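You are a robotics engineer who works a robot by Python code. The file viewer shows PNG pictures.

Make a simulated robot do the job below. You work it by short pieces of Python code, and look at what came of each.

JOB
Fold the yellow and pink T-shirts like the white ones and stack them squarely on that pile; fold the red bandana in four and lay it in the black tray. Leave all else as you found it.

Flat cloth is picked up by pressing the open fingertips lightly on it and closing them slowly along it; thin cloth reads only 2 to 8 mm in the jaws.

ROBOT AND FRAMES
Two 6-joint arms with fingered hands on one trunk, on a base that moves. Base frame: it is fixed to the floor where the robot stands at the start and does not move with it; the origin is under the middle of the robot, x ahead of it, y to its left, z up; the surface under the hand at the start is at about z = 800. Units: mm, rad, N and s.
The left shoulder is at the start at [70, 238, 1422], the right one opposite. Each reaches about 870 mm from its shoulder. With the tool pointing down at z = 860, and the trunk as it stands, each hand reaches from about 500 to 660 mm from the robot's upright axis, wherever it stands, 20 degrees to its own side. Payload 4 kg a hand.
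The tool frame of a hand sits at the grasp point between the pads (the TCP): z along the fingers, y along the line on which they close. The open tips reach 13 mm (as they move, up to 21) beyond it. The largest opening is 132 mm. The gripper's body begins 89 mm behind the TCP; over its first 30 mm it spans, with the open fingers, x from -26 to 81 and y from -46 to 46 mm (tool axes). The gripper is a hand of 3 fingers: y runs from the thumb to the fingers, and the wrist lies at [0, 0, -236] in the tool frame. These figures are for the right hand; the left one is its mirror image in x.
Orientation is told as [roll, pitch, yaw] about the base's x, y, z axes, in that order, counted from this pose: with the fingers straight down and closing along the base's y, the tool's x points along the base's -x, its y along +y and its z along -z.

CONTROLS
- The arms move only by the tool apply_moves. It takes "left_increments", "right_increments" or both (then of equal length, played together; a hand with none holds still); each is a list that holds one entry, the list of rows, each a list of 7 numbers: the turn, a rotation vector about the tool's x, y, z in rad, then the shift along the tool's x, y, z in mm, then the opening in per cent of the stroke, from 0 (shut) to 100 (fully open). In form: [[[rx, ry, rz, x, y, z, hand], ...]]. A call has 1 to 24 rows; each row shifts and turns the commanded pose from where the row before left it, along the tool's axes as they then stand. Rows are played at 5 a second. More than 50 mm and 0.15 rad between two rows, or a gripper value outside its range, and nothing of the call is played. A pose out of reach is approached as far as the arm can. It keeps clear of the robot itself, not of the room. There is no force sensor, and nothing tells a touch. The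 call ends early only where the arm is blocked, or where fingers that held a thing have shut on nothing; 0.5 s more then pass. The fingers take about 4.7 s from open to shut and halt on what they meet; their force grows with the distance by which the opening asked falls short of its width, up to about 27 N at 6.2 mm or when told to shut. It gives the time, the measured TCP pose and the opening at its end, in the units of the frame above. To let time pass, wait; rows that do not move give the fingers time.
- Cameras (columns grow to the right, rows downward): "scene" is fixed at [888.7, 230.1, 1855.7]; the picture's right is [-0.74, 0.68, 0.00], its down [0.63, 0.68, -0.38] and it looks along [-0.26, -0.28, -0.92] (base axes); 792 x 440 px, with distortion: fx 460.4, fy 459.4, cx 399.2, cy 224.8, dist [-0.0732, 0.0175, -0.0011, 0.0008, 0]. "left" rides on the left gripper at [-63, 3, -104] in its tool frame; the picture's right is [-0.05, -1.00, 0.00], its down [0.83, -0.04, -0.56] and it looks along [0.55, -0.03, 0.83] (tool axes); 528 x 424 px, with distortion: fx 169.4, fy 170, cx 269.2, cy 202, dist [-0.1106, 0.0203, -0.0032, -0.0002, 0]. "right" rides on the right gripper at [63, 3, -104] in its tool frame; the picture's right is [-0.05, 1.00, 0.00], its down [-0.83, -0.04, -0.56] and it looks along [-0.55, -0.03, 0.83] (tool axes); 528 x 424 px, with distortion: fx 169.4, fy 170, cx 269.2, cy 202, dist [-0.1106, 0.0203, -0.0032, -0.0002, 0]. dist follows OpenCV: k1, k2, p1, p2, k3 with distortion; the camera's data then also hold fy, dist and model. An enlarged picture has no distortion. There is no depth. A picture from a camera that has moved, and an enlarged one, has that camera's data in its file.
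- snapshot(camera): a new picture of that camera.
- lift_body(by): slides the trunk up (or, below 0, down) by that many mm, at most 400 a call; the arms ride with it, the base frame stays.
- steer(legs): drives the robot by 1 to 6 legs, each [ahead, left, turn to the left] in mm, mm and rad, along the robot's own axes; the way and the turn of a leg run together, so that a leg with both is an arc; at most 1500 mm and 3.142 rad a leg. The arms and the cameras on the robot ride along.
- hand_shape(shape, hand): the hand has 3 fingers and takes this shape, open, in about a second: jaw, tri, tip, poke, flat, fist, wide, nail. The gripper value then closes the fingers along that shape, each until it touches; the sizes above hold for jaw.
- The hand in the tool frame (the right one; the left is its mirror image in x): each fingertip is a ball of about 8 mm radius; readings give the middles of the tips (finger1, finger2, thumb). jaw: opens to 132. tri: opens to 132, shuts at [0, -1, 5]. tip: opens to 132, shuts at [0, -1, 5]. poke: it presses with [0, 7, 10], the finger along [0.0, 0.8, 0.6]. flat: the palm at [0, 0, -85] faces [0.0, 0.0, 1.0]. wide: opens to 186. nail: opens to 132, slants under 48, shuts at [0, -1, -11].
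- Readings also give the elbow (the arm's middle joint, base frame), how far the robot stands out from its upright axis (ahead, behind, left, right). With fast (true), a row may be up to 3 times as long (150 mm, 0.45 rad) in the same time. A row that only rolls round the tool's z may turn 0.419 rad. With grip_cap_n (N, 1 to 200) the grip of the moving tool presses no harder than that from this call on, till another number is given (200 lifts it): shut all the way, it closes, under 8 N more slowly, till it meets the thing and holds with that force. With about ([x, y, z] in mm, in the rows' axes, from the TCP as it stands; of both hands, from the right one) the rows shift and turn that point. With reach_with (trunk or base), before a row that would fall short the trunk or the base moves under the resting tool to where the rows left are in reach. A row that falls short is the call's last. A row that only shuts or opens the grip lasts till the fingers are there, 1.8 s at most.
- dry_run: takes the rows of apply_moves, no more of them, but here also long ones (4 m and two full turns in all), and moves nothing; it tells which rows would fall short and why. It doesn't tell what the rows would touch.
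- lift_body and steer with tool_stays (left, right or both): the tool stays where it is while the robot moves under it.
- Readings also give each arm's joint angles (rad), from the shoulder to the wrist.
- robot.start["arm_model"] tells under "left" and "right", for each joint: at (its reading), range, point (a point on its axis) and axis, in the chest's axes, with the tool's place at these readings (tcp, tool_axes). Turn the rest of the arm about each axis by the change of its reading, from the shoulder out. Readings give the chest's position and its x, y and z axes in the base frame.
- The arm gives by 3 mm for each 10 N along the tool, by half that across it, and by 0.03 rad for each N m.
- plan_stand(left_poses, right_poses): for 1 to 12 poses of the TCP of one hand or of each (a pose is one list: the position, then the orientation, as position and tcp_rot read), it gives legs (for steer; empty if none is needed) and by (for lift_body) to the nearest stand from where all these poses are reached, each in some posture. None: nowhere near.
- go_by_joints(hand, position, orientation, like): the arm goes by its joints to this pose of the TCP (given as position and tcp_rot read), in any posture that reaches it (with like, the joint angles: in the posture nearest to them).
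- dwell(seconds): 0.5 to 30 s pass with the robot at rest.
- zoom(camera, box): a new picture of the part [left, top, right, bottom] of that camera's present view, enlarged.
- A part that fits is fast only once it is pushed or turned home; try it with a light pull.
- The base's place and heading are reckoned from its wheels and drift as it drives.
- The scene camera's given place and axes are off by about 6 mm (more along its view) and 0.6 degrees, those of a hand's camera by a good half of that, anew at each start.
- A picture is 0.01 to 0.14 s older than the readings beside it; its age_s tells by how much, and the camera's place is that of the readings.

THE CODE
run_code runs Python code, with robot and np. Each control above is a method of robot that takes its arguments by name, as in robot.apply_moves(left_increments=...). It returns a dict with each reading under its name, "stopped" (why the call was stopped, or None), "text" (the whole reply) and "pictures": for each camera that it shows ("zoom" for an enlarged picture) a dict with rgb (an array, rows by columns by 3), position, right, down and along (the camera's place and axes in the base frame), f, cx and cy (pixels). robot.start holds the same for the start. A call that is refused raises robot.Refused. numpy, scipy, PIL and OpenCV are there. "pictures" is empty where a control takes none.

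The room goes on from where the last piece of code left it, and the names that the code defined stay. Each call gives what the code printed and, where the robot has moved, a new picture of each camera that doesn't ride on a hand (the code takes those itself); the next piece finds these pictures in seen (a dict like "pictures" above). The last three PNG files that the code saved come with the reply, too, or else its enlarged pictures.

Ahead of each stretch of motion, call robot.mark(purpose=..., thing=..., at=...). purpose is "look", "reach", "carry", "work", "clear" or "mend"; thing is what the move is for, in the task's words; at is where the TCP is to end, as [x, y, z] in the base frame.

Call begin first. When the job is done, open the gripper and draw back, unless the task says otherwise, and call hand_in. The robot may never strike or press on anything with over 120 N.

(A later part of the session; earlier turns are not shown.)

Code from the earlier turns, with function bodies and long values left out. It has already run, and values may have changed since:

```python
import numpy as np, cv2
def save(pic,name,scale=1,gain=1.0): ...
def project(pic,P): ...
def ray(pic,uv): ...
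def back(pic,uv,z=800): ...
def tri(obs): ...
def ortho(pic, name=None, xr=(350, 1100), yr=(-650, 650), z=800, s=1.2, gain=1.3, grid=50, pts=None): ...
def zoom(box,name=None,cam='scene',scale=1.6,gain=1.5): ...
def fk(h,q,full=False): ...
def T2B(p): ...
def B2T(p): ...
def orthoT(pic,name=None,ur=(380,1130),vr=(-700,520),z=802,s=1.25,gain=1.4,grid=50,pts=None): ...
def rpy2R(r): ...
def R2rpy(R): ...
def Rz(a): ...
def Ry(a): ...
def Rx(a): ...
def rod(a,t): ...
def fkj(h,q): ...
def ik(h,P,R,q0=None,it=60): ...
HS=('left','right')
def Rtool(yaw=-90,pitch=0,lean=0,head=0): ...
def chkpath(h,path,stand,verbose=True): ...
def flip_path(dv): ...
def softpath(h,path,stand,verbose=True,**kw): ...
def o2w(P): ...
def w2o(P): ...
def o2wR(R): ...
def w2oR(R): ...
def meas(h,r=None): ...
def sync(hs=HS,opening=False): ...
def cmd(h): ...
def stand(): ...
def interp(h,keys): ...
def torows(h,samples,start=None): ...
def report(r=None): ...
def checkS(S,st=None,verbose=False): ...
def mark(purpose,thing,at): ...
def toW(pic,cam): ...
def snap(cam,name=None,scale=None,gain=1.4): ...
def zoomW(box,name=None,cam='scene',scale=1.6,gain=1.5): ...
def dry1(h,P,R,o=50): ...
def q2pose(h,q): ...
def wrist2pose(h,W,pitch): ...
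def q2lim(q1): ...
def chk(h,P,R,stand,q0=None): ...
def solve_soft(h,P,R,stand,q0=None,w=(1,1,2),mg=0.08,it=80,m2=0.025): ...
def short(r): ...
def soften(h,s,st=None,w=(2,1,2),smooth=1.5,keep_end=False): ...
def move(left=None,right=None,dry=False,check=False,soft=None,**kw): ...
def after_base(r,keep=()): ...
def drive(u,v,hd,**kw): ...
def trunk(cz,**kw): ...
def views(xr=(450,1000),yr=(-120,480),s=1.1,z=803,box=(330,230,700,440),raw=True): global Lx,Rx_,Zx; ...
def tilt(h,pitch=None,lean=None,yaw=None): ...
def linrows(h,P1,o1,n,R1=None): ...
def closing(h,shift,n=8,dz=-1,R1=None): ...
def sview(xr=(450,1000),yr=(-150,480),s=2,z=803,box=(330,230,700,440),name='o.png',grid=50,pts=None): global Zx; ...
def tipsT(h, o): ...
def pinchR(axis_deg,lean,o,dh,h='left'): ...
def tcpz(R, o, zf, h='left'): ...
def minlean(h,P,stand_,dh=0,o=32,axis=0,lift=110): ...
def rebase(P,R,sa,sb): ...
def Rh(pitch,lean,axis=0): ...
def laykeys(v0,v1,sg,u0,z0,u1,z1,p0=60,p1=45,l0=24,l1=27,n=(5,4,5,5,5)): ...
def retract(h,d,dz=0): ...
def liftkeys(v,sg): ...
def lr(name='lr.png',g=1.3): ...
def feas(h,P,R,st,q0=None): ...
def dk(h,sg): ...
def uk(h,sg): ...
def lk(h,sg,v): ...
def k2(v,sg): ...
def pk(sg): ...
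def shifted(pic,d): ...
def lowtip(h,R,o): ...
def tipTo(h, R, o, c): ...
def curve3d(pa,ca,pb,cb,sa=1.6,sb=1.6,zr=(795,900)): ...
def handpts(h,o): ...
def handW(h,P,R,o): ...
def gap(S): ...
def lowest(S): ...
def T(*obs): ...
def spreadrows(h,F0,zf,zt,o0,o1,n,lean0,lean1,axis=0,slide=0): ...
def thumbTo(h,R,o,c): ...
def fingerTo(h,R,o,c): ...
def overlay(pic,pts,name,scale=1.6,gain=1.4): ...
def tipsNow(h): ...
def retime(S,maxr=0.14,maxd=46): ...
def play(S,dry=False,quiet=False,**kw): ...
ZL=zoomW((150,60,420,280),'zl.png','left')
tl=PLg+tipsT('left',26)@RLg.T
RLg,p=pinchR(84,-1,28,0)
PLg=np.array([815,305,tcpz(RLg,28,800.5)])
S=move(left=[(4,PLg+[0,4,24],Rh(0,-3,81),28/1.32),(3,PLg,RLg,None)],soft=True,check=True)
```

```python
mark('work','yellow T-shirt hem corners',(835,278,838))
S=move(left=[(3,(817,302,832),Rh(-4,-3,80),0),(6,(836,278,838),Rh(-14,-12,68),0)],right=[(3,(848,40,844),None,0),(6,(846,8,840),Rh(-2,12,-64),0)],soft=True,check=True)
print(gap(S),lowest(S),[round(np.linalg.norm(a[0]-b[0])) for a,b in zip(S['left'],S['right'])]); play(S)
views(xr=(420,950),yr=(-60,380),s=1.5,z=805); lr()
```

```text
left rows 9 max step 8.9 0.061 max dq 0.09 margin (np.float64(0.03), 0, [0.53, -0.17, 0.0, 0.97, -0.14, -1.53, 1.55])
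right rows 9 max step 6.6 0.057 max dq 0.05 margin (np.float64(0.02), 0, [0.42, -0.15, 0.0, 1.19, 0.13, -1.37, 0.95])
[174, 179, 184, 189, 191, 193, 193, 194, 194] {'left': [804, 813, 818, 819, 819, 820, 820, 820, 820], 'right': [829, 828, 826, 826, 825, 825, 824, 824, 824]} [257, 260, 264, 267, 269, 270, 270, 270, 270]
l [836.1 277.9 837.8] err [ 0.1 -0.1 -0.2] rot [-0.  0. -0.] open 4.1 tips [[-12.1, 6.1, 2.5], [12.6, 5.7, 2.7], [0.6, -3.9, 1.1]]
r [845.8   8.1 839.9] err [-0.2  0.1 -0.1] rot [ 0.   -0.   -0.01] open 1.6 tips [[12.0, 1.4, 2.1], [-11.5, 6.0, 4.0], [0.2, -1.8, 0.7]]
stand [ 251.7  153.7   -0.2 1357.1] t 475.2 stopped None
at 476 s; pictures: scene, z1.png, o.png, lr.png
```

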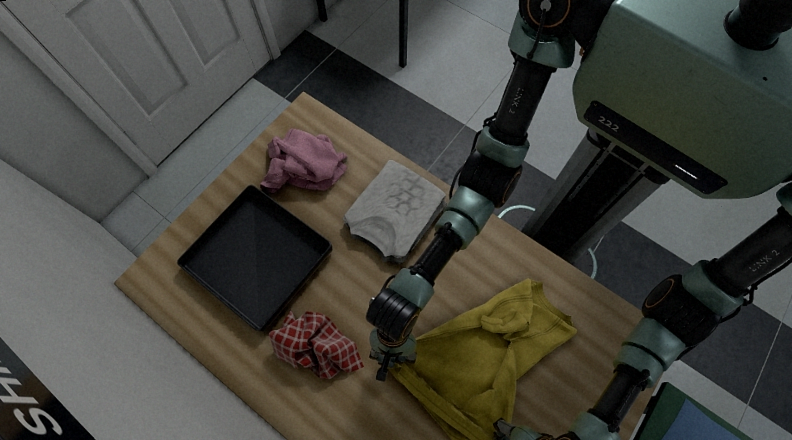

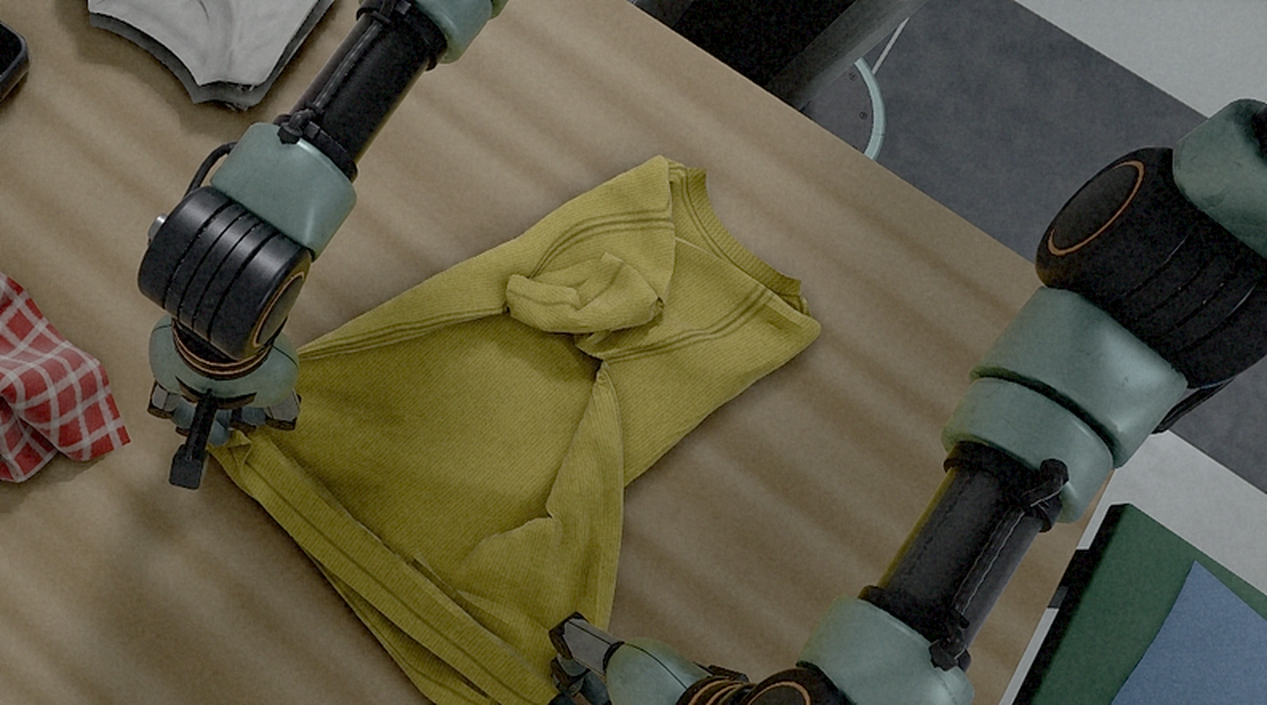

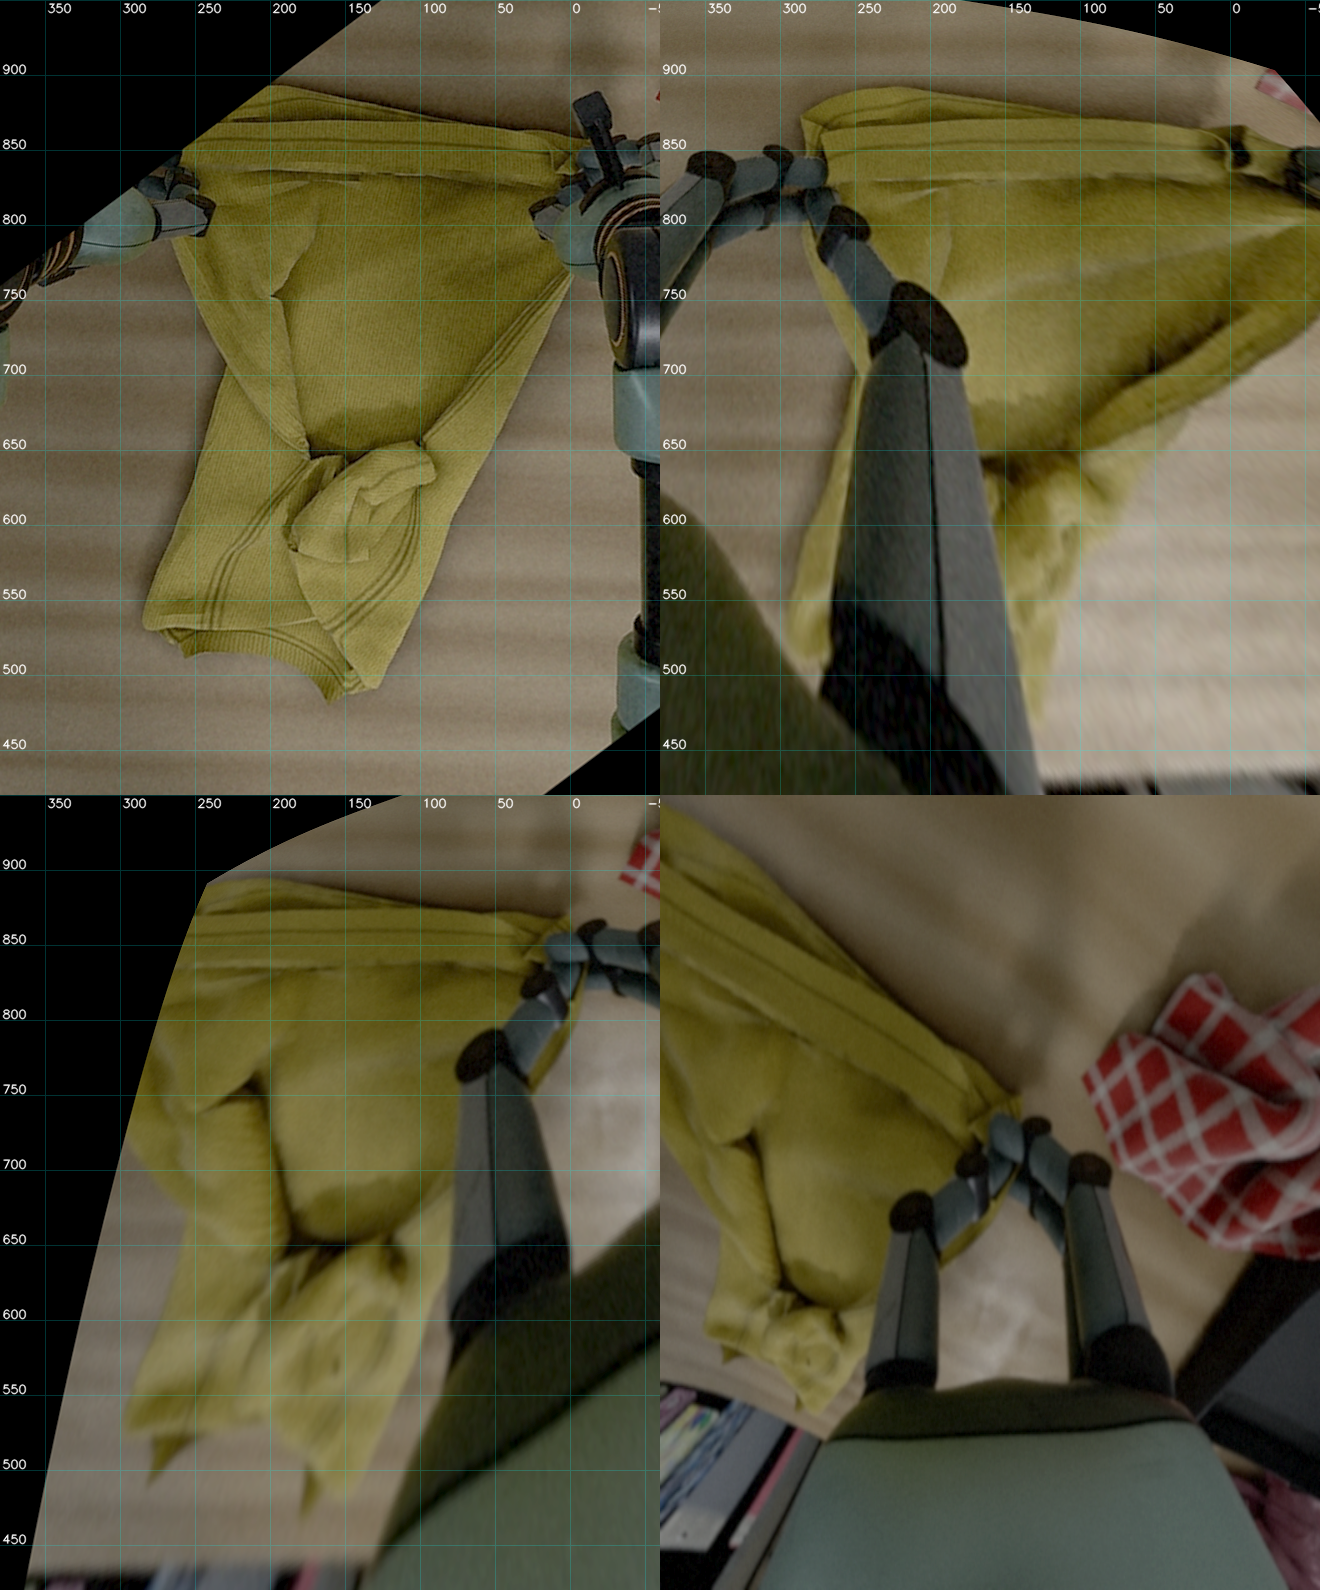

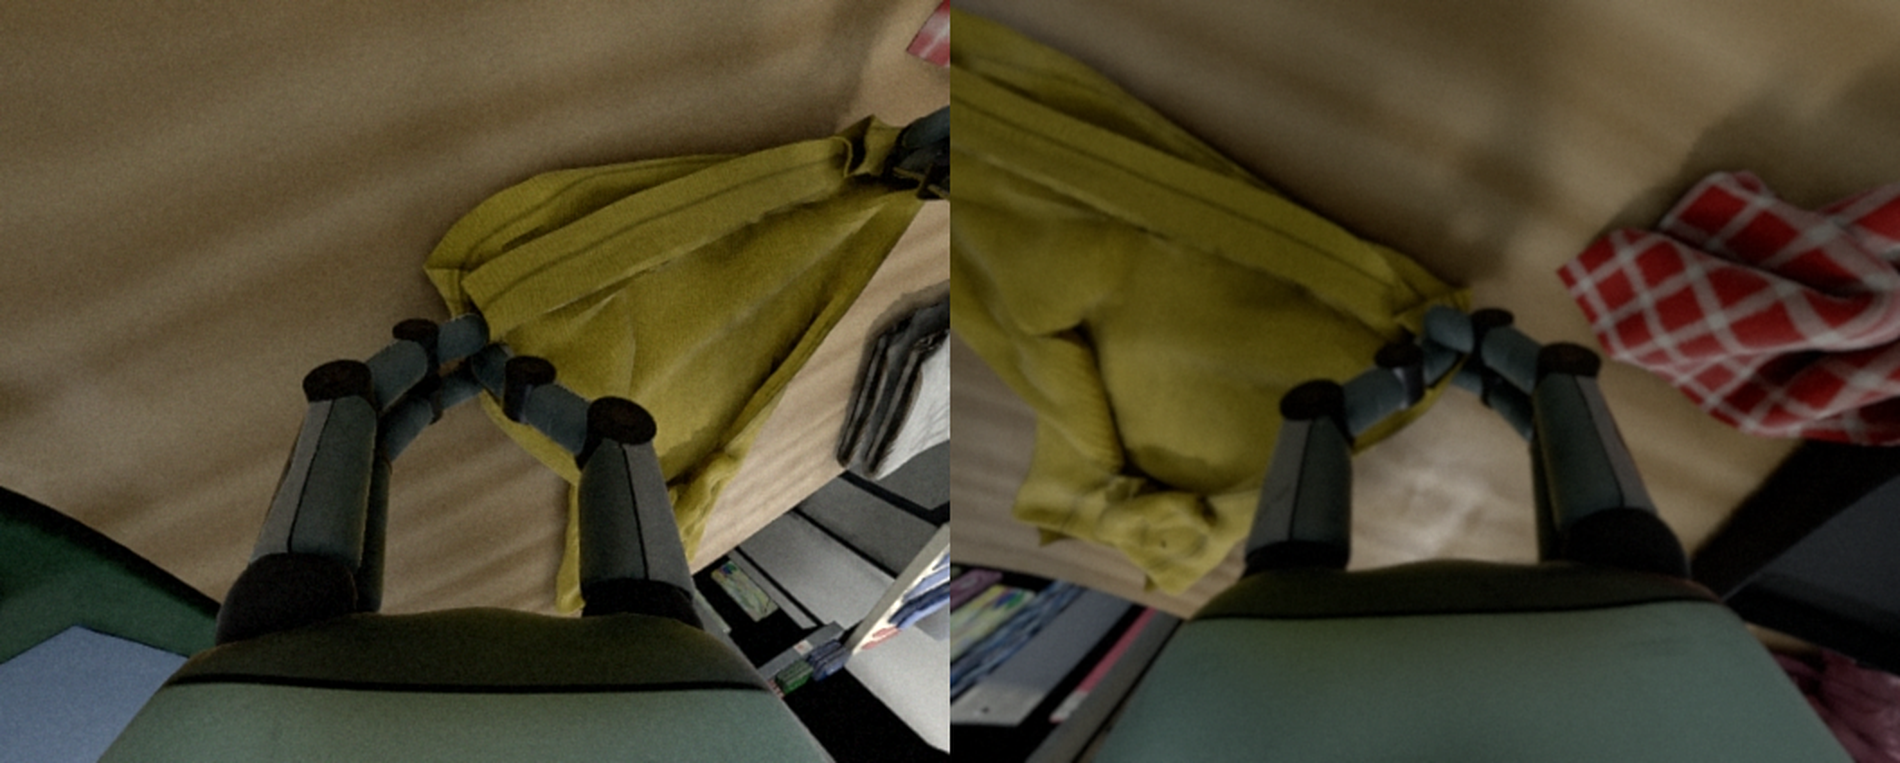

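```python
mark('work','yellow T-shirt hem corners',(850,196,826))
S=move(left=[(4,(841,256,852),Rh(-16,-18,60),0),(4,(847,225,852),Rh(-17,-23,54),0),(4,(851,198,827),Rh(-17,-27,50),0)],right=[(4,(864,32,862),Rh(-5,18,-58),0),(4,(882,74,862),Rh(-9,24,-52),0),(4,(892,106,827),Rh(-12,30,-48),0)],soft=True,check=True)
print(gap(S),lowest(S)); play(S)
views(xr=(420,950),yr=(-60,380),s=1.5,z=805); lr()
```

```text
left rows 12 max step 11.5 0.046 max dq 0.05 margin (np.float64(0.05), 11, [0.5, -0.14, 0.0, 0.95, 0.4, -1.25, 0.91])
right rows 12 max step 15.1 0.045 max dq 0.09 margin (np.float64(0.05), 0, [0.47, -0.14, 0.0, 1.15, 0.01, -1.43, 1.15])
[190, 182, 173, 163, 151, 136, 121, 106, 92, 77, 66, 59] {'left': [823, 827, 831, 833, 833, 832, 832, 832, 828, 820, 811, 806], 'right': [829, 836, 842, 845, 844, 844, 843, 843, 838, 826, 814, 807]}
l [850.4 197.9 827.3] err [-0.6 -0.1  0.3] rot [ 0. -0.  0.] open 4.1 tips [[-12.1, 6.1, 2.5], [12.6, 5.7, 2.7], [0.6, -3.9, 1.1]]
r [892.3 106.4 827.4] err [0.3 0.4 0.4] rot [-0.   -0.01 -0.  ] open 1.6 tips [[12.0, 1.4, 2.1], [-11.5, 7.1, 3.9], [0.2, -1.8, 0.7]]
stand [ 251.7  153.7   -0.2 1357.1] t 479.4 stopped None
at 479 s; pictures: scene, z1.png, o.png, lr.png
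```

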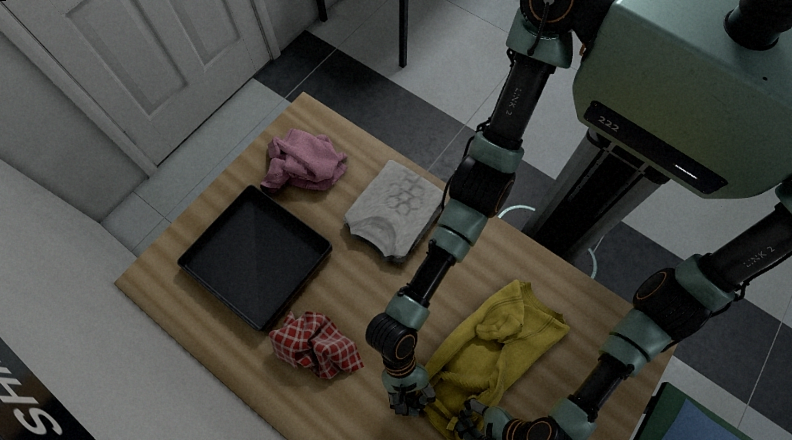

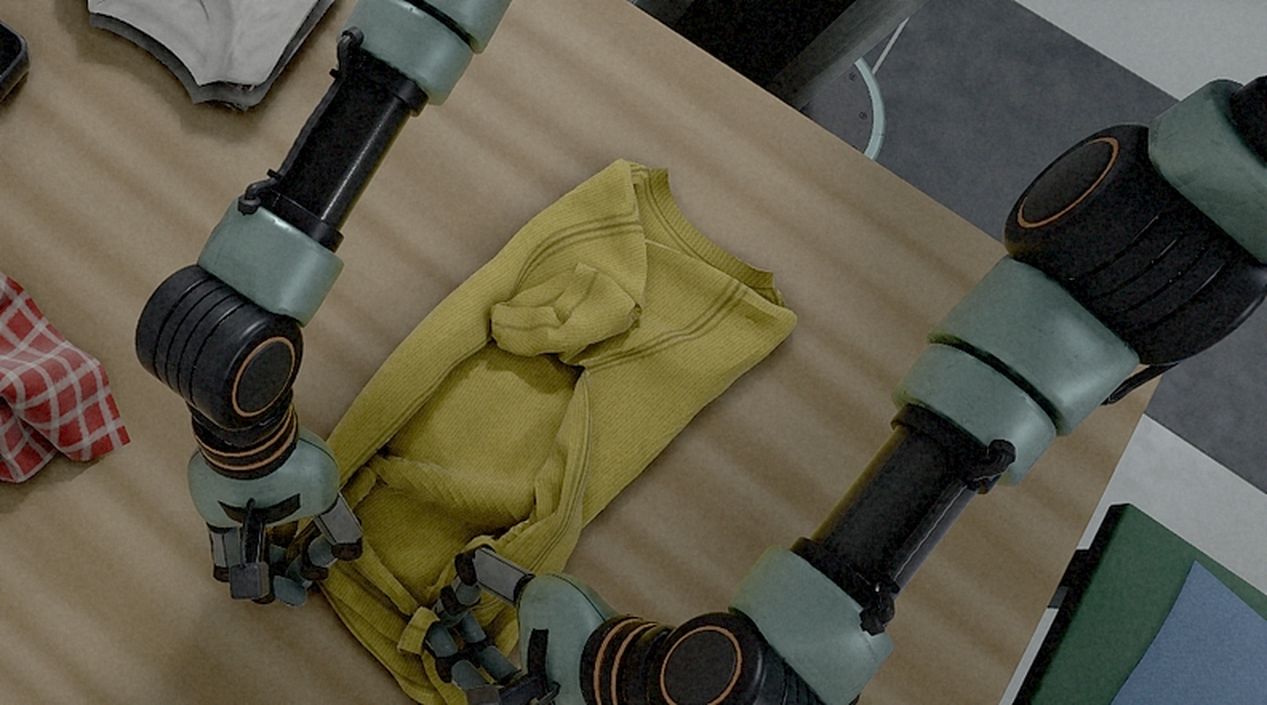

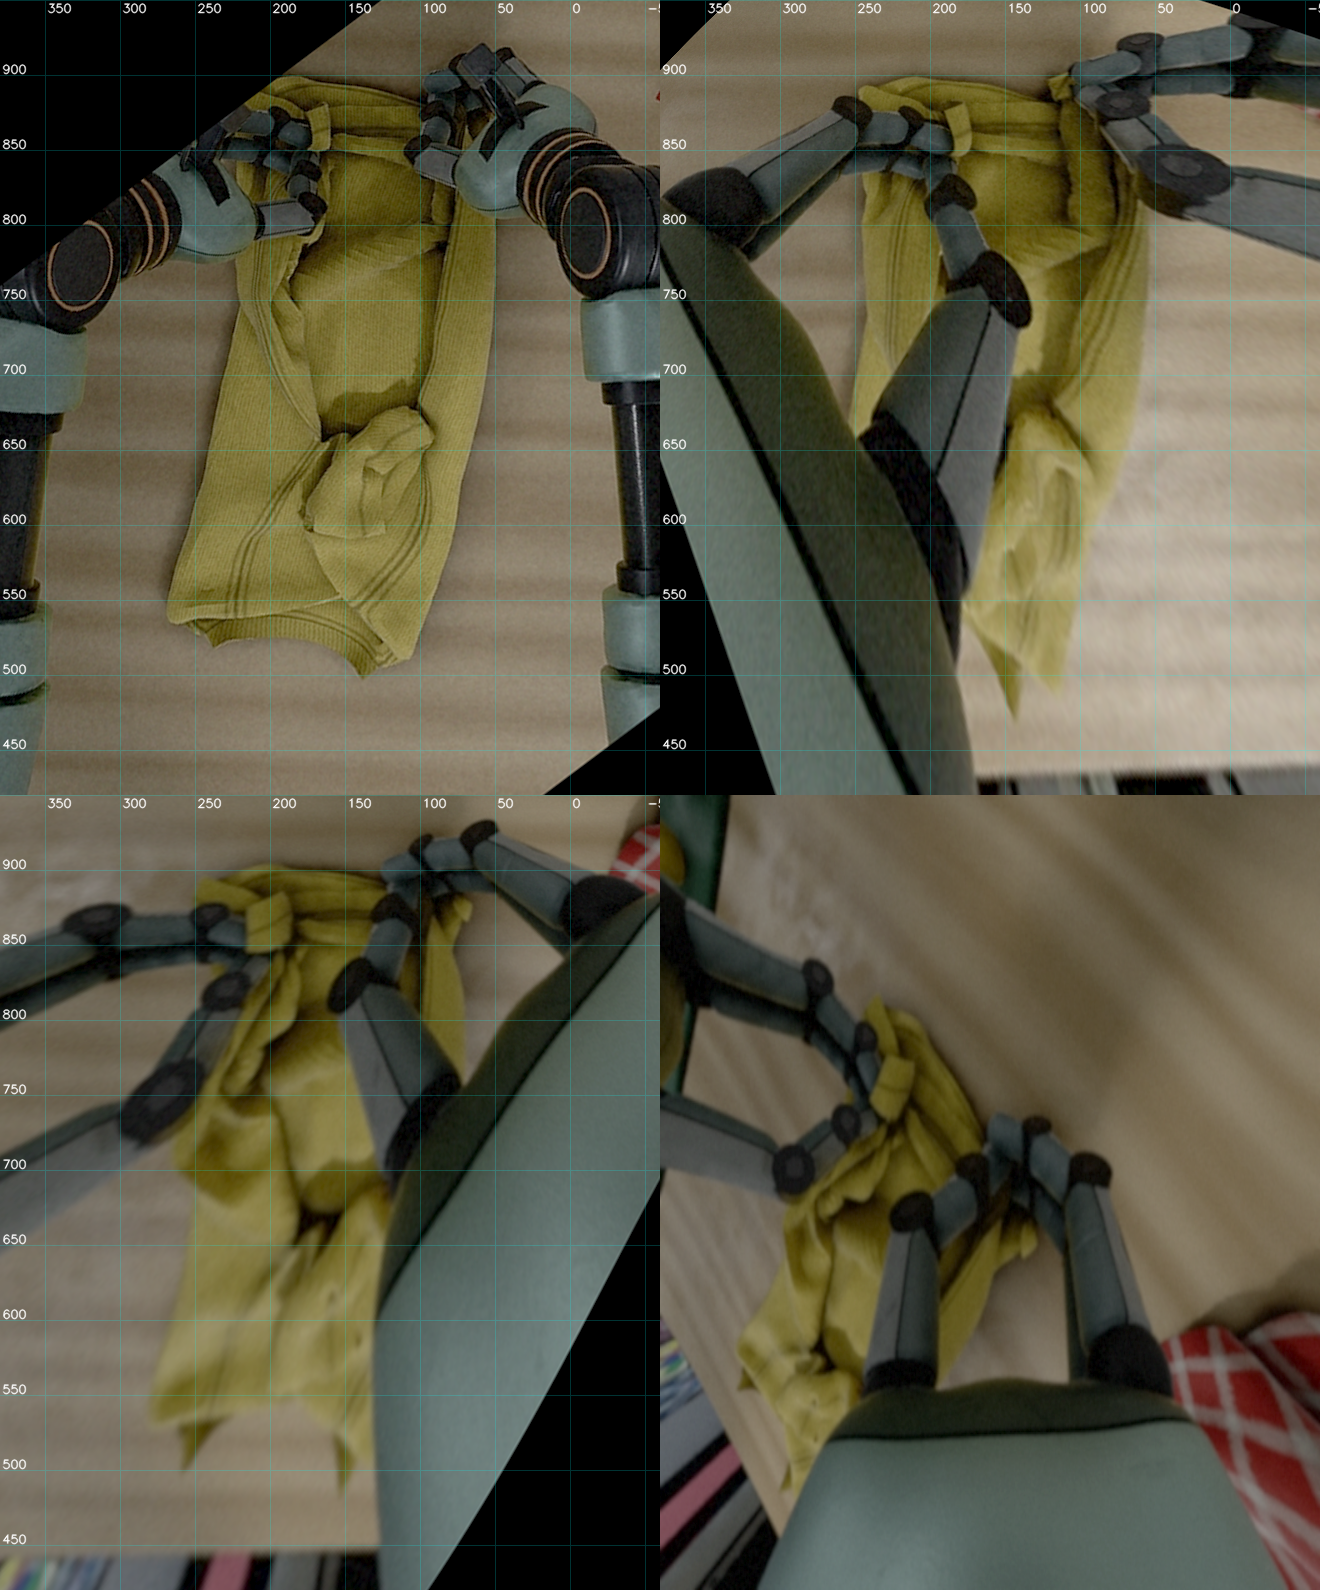

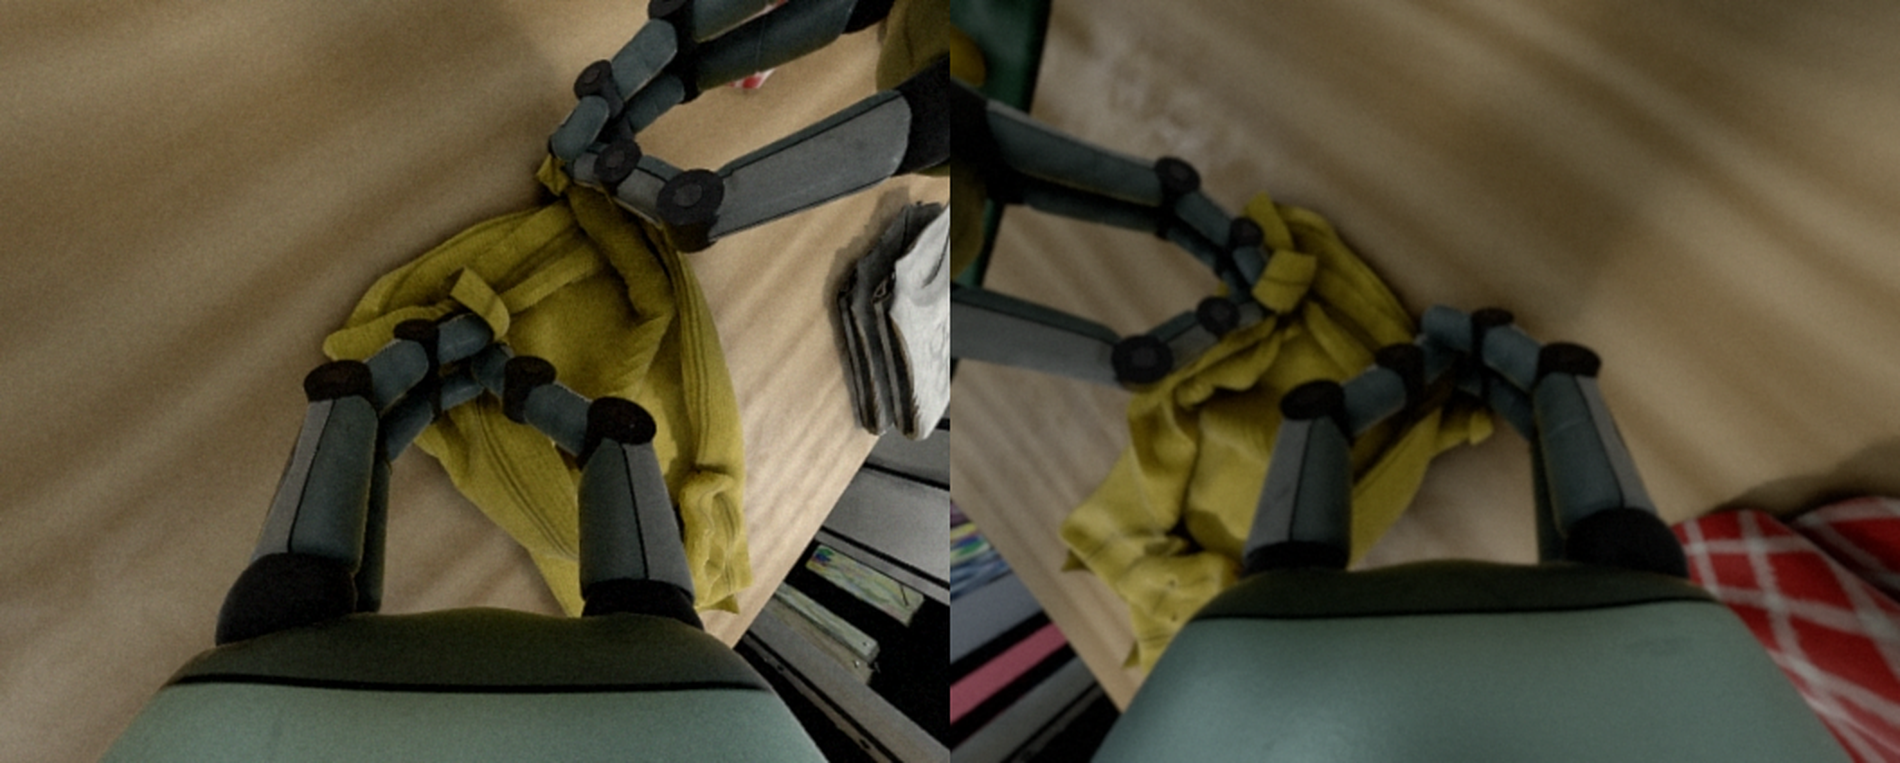

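```python
PL,RL=cmd('left'); PR,RR=cmd('right')
mark('clear','yellow T-shirt',(800,215,900))
S=move(left=[(4,PL+[3,-3,1],None,16),(4,PL+[3,-4,30],None,24),(6,(810,215,900),Rh(0,-30,25),24)],right=[(4,PR+[2,4,1],None,16),(4,PR+[0,6,30],None,24),(6,(830,85,900),Rh(0,28,-25),24)],soft=True,check=True)
print(gap(S),lowest(S)); play(S)
views(xr=(420,950),yr=(-60,380),s=1.5,z=805); lr()
```

```text
left rows 14 max step 14.0 0.124 max dq 0.11 margin (np.float64(0.03), 11, [0.34, -0.13, 0.0, 1.37, 0.43, -1.46, 0.62])
right rows 14 max step 17.5 0.106 max dq 0.11 margin (np.float64(0.03), 10, [0.48, -0.15, 0.0, 1.15, 0.36, -1.37, 0.7])
[57, 53, 49, 45, 42, 40, 38, 36, 40, 48, 60, 73, 84, 91] {'left': [806, 806, 805, 805, 808, 815, 824, 832, 840, 850, 859, 869, 876, 881], 'right': [807, 806, 806, 806, 809, 817, 826, 834, 842, 851, 861, 870, 877, 881]}
l [808.9 215.  899.8] err [-1.1 -0.  -0.2] rot [ 0. -0. -0.] open 31.6 tips [[-12.6, 24.1, 6.1], [12.5, 24.4, 4.6], [0.3, -25.3, 3.9]]
r [829.5  85.2 899.6] err [-0.5  0.2 -0.4] rot [-0.  0. -0.] open 32.1 tips [[12.3, 24.3, 4.5], [-11.6, 23.7, 5.4], [0.0, -25.0, 4.0]]
stand [ 251.7  153.7   -0.2 1357.1] t 482.7 stopped None
at 483 s; pictures: scene, z1.png, o.png, lr.png
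```

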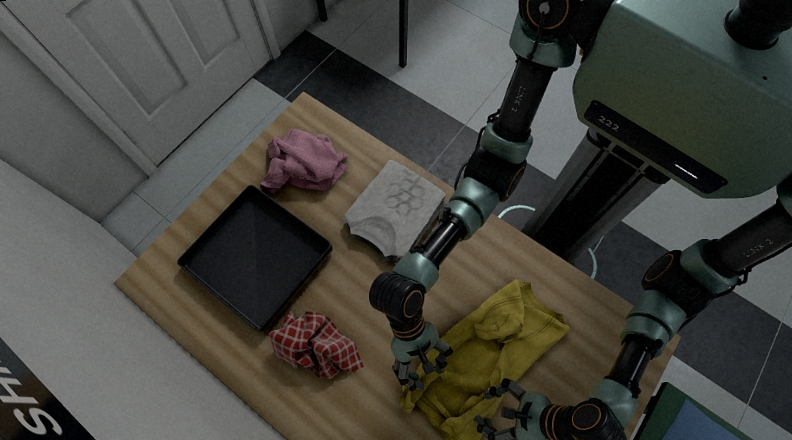

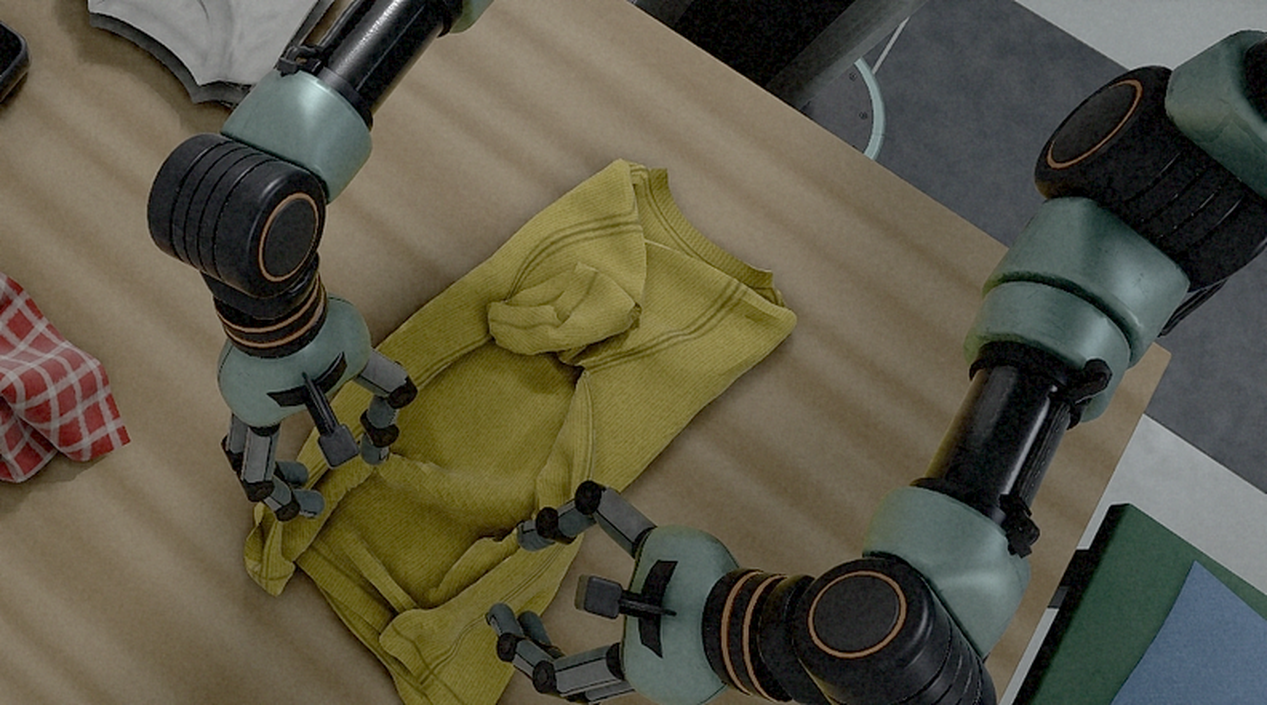

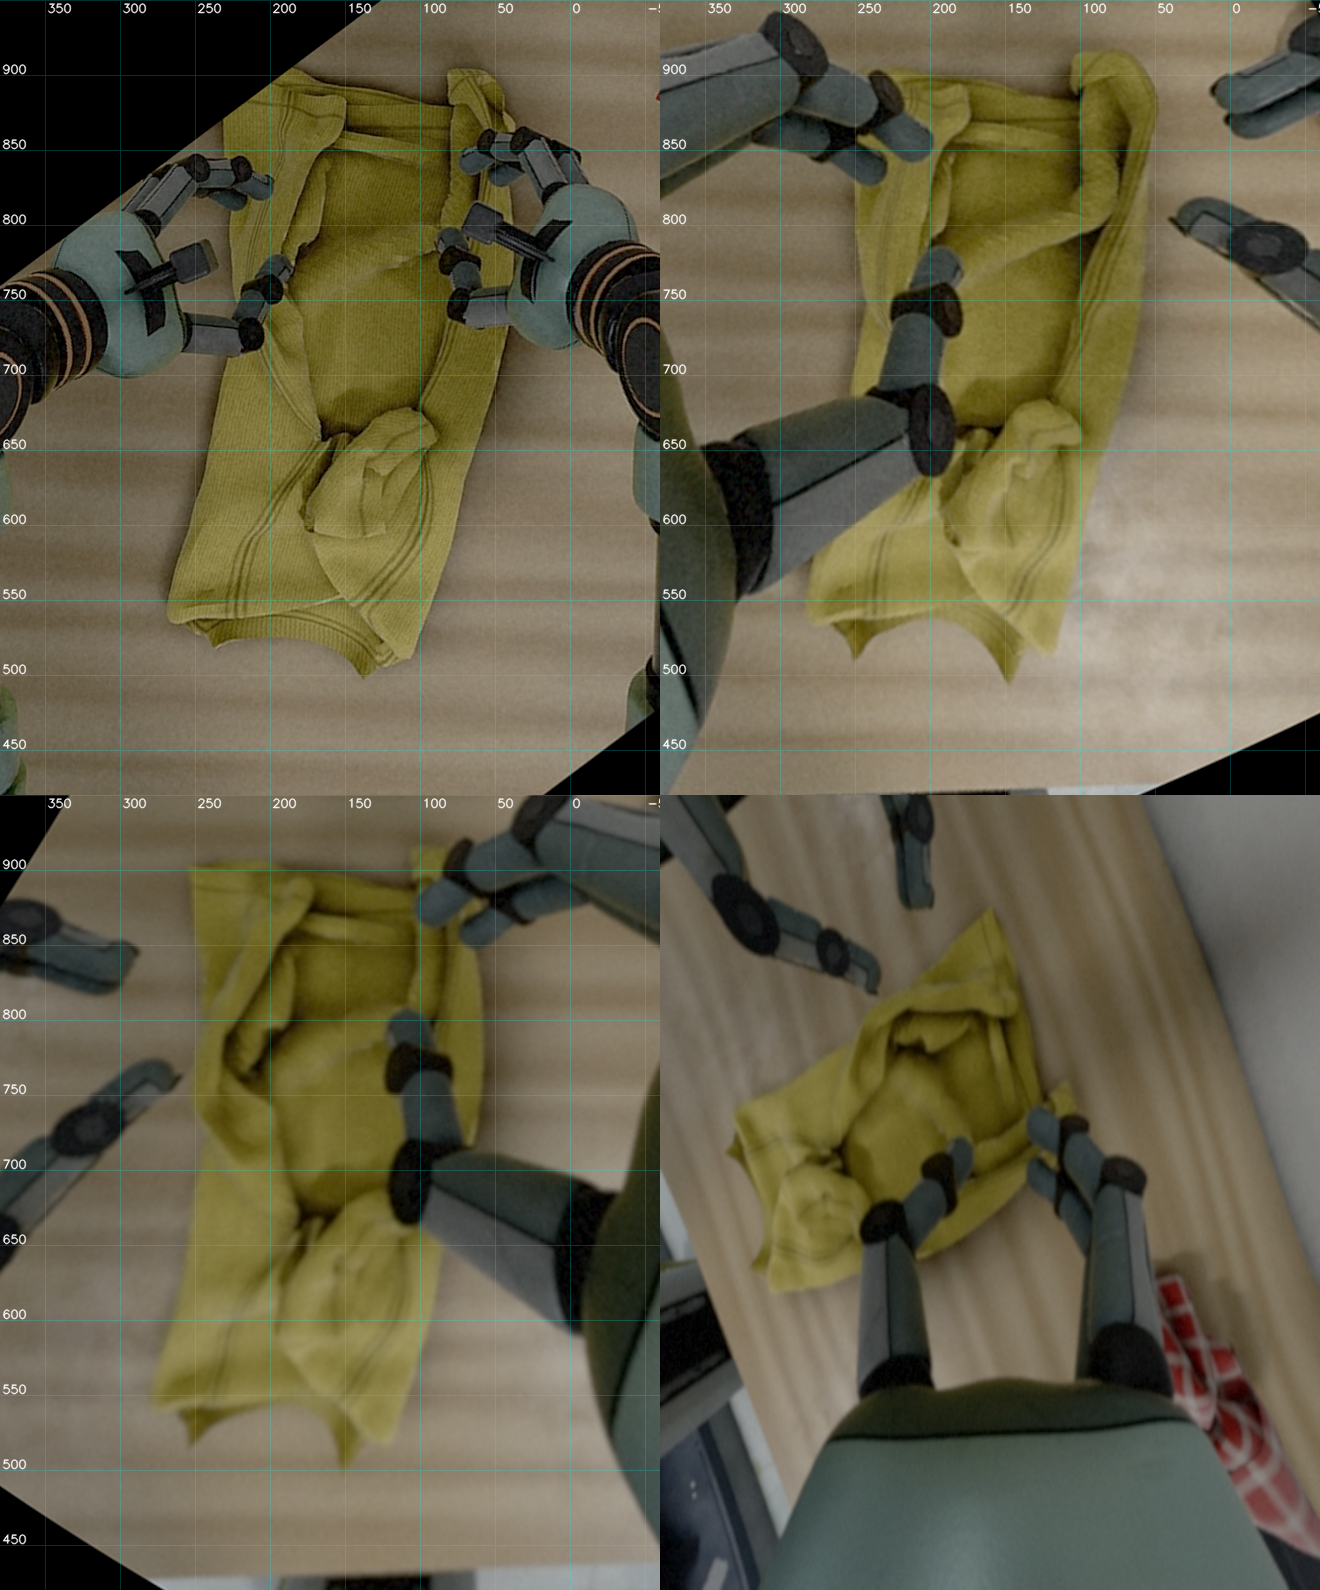

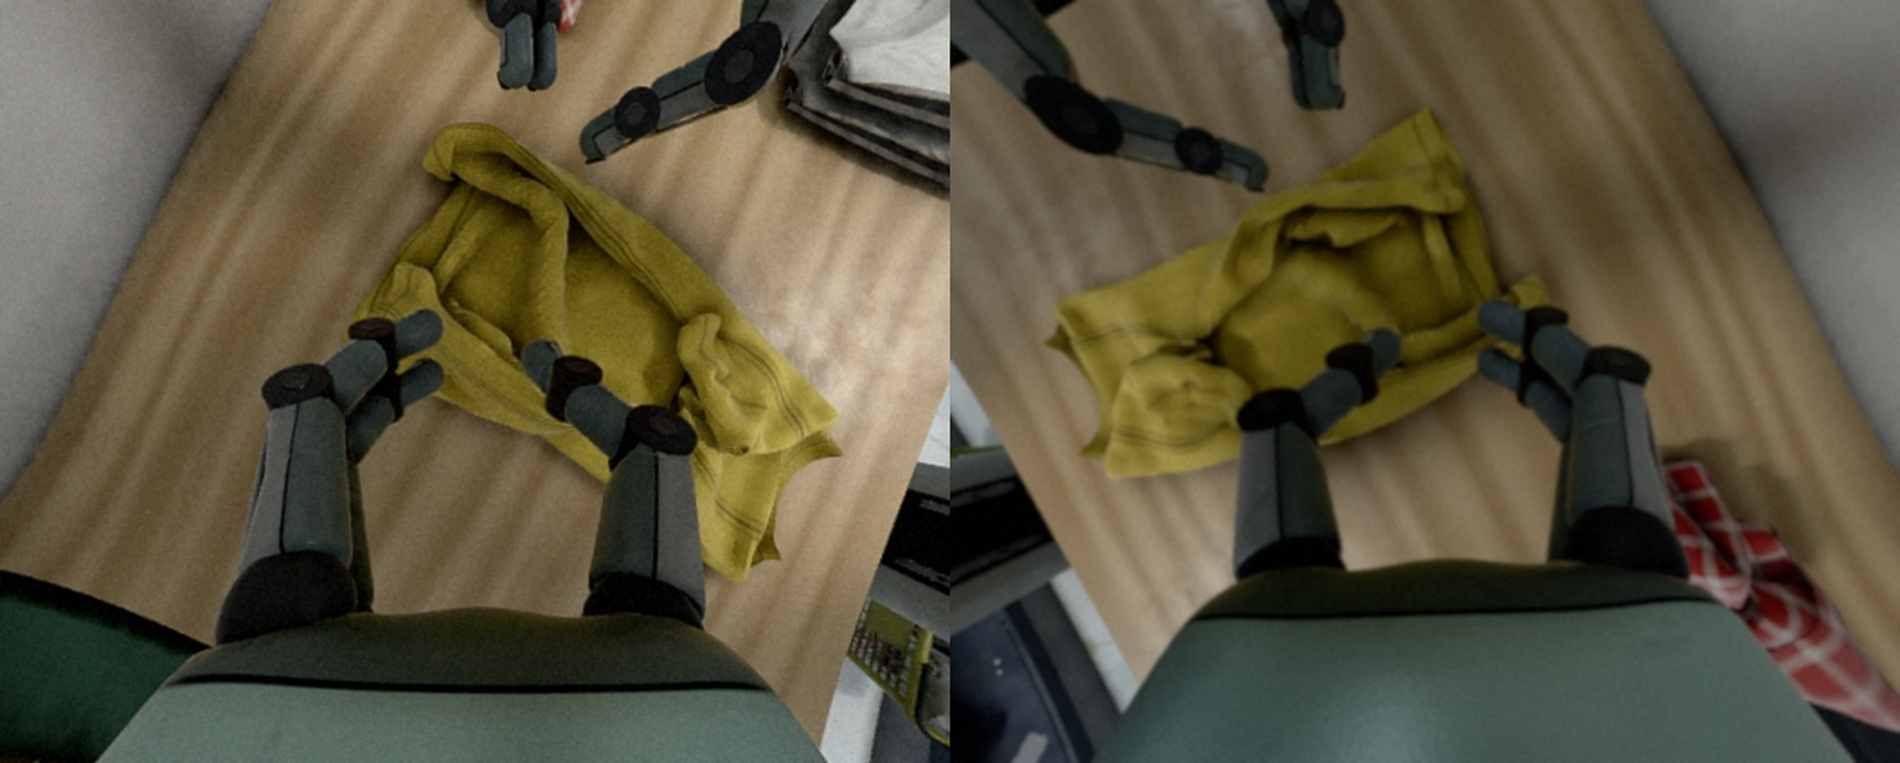

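```python
RLp,_=pinchR(0,-27,4,1); PLp=thumbTo('left',RLp,4,(866,152,800.8))
RRp,_=pinchR(0,38,12,0,'right'); PRp=thumbTo('right',RRp,12,(700,146,800.8))
print(PLp.round(),(PLp+tipsT('left',4)@RLp.T).round(),PRp.round(),(PRp+tipsT('right',12)@RRp.T).round(),feas('left',PLp,RLp,stand()),feas('right',PRp,RRp,stand()))
S=move(left=[(8,PLp+[-4,14,50],RLp,4/1.32),(5,PLp,RLp,None)],right=[(8,PRp+[6,-12,55],RRp,12/1.32),(5,PRp,RRp,None)],soft=True,check=True)
print(gap(S),lowest(S))
for h in HS:
    P,R,o=S[h][-1]; print(h,(P+tipsT(h,o*1.32)@R.T).round(1))
```

```text
[875. 154. 816.] [[888. 162. 810.]
 [884. 141. 820.]
 [866. 152. 809.]] [713. 144. 816.] [[726. 156. 823.]
 [730. 137. 809.]
 [700. 146. 809.]] False False
left rows 13 max step 13.3 0.099 max dq 0.11 margin (np.float64(0.03), 2, [0.34, -0.13, 0.0, 1.35, 0.49, -1.39, 0.23])
right rows 13 max step 20.4 0.103 max dq 0.11 margin (np.float64(0.03), 2, [0.22, -0.13, 0.0, 1.5, 0.51, -1.47, 0.25])
[85, 79, 70, 64, 65, 72, 80, 84, 84, 82, 81, 79, 78] {'left': [879, 877, 874, 871, 867, 862, 856, 850, 841, 829, 817, 806, 800], 'right': [879, 878, 875, 873, 869, 865, 861, 855, 846, 833, 819, 807, 800]}
left [[888.3 160.4 808.6]
 [883.4 140.7 821.4]
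 [865.8 151.7 809.2]]
right [[725.3 155.6 825.1]
 [730.4 139.8 807.8]
 [699.8 146.4 809.3]]
at 483 s; pictures: none, as the robot has not moved
```

```python
PLp=thumbTo('left',RLp,4,(862,148,800.8))
mark('work','yellow T-shirt',PLp)
S=move(left=[(8,PLp+[-4,14,50],RLp,4/1.32),(5,PLp,RLp,None)],right=[(8,PRp+[6,-12,55],RRp,12/1.32),(5,PRp,RRp,None)],soft=True)
PL,RL=cmd('left'); PR,RR=cmd('right')
move(left=[(7,PL+[8,-2,0.3],RL,None)],right=[(7,PR+[-30,2,0.3],RR@Rx(0),None)],soft=True)
views(xr=(420,950),yr=(-60,380),s=1.5,z=805); lr()
```

```text
left rows 13 max step 13.2 0.1 max dq 0.12 margin (np.float64(0.03), 3, [0.36, -0.13, 0.0, 1.28, 0.52, -1.35, 0.12])
right rows 13 max step 20.4 0.103 max dq 0.11 margin (np.float64(0.03), 2, [0.22, -0.13, 0.0, 1.5, 0.51, -1.47, 0.25])
l [870.4 149.2 817.8] err [-0.5 -0.4  2.2] rot [-0.   -0.   -0.01] open 3.5 tips [[-12.5, 8.9, 5.2], [11.7, 9.9, 5.4], [0.1, -10.1, 3.7]]
r [713.4 143.9 817.5] err [0.1 0.1 1.8] rot [ 0.   -0.01  0.  ] open 13.8 tips [[12.1, 13.9, 5.9], [-12.3, 14.3, 5.3], [-0.8, -13.9, 3.3]]
stand [ 251.7  153.7   -0.2 1357.2] t 485.7 stopped None
left rows 7 max step 1.6 0.0 max dq 0.02 margin (np.float64(0.04), 2, [0.59, -0.17, 0.0, 0.68, 0.56, -1.0, -0.29])
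right rows 7 max step 5.7 0.006 max dq 0.02 margin (np.float64(0.03), 3, [-0.01, -0.13, 0.0, 1.43, 0.79, -1.29, -0.34])
l [878.5 147.  818.7] err [-0.4 -0.7  2.8] rot [-0.   -0.   -0.01] open 3.8 tips [[-12.5, 8.9, 5.2], [11.7, 9.9, 5.4], [-0.2, -11.1, 3.4]]
r [685.  145.7 818.2] err [ 1.8 -0.1  2.2] rot [-0.   -0.01 -0.  ] open 12.4 tips [[12.1, 13.9, 5.9], [-12.3, 15.4, 4.8], [0.4, -14.9, 3.9]]
stand [ 251.7  153.7   -0.2 1357.1] t 487.8 stopped None
at 488 s; pictures: scene, z1.png, o.png, lr.png
```

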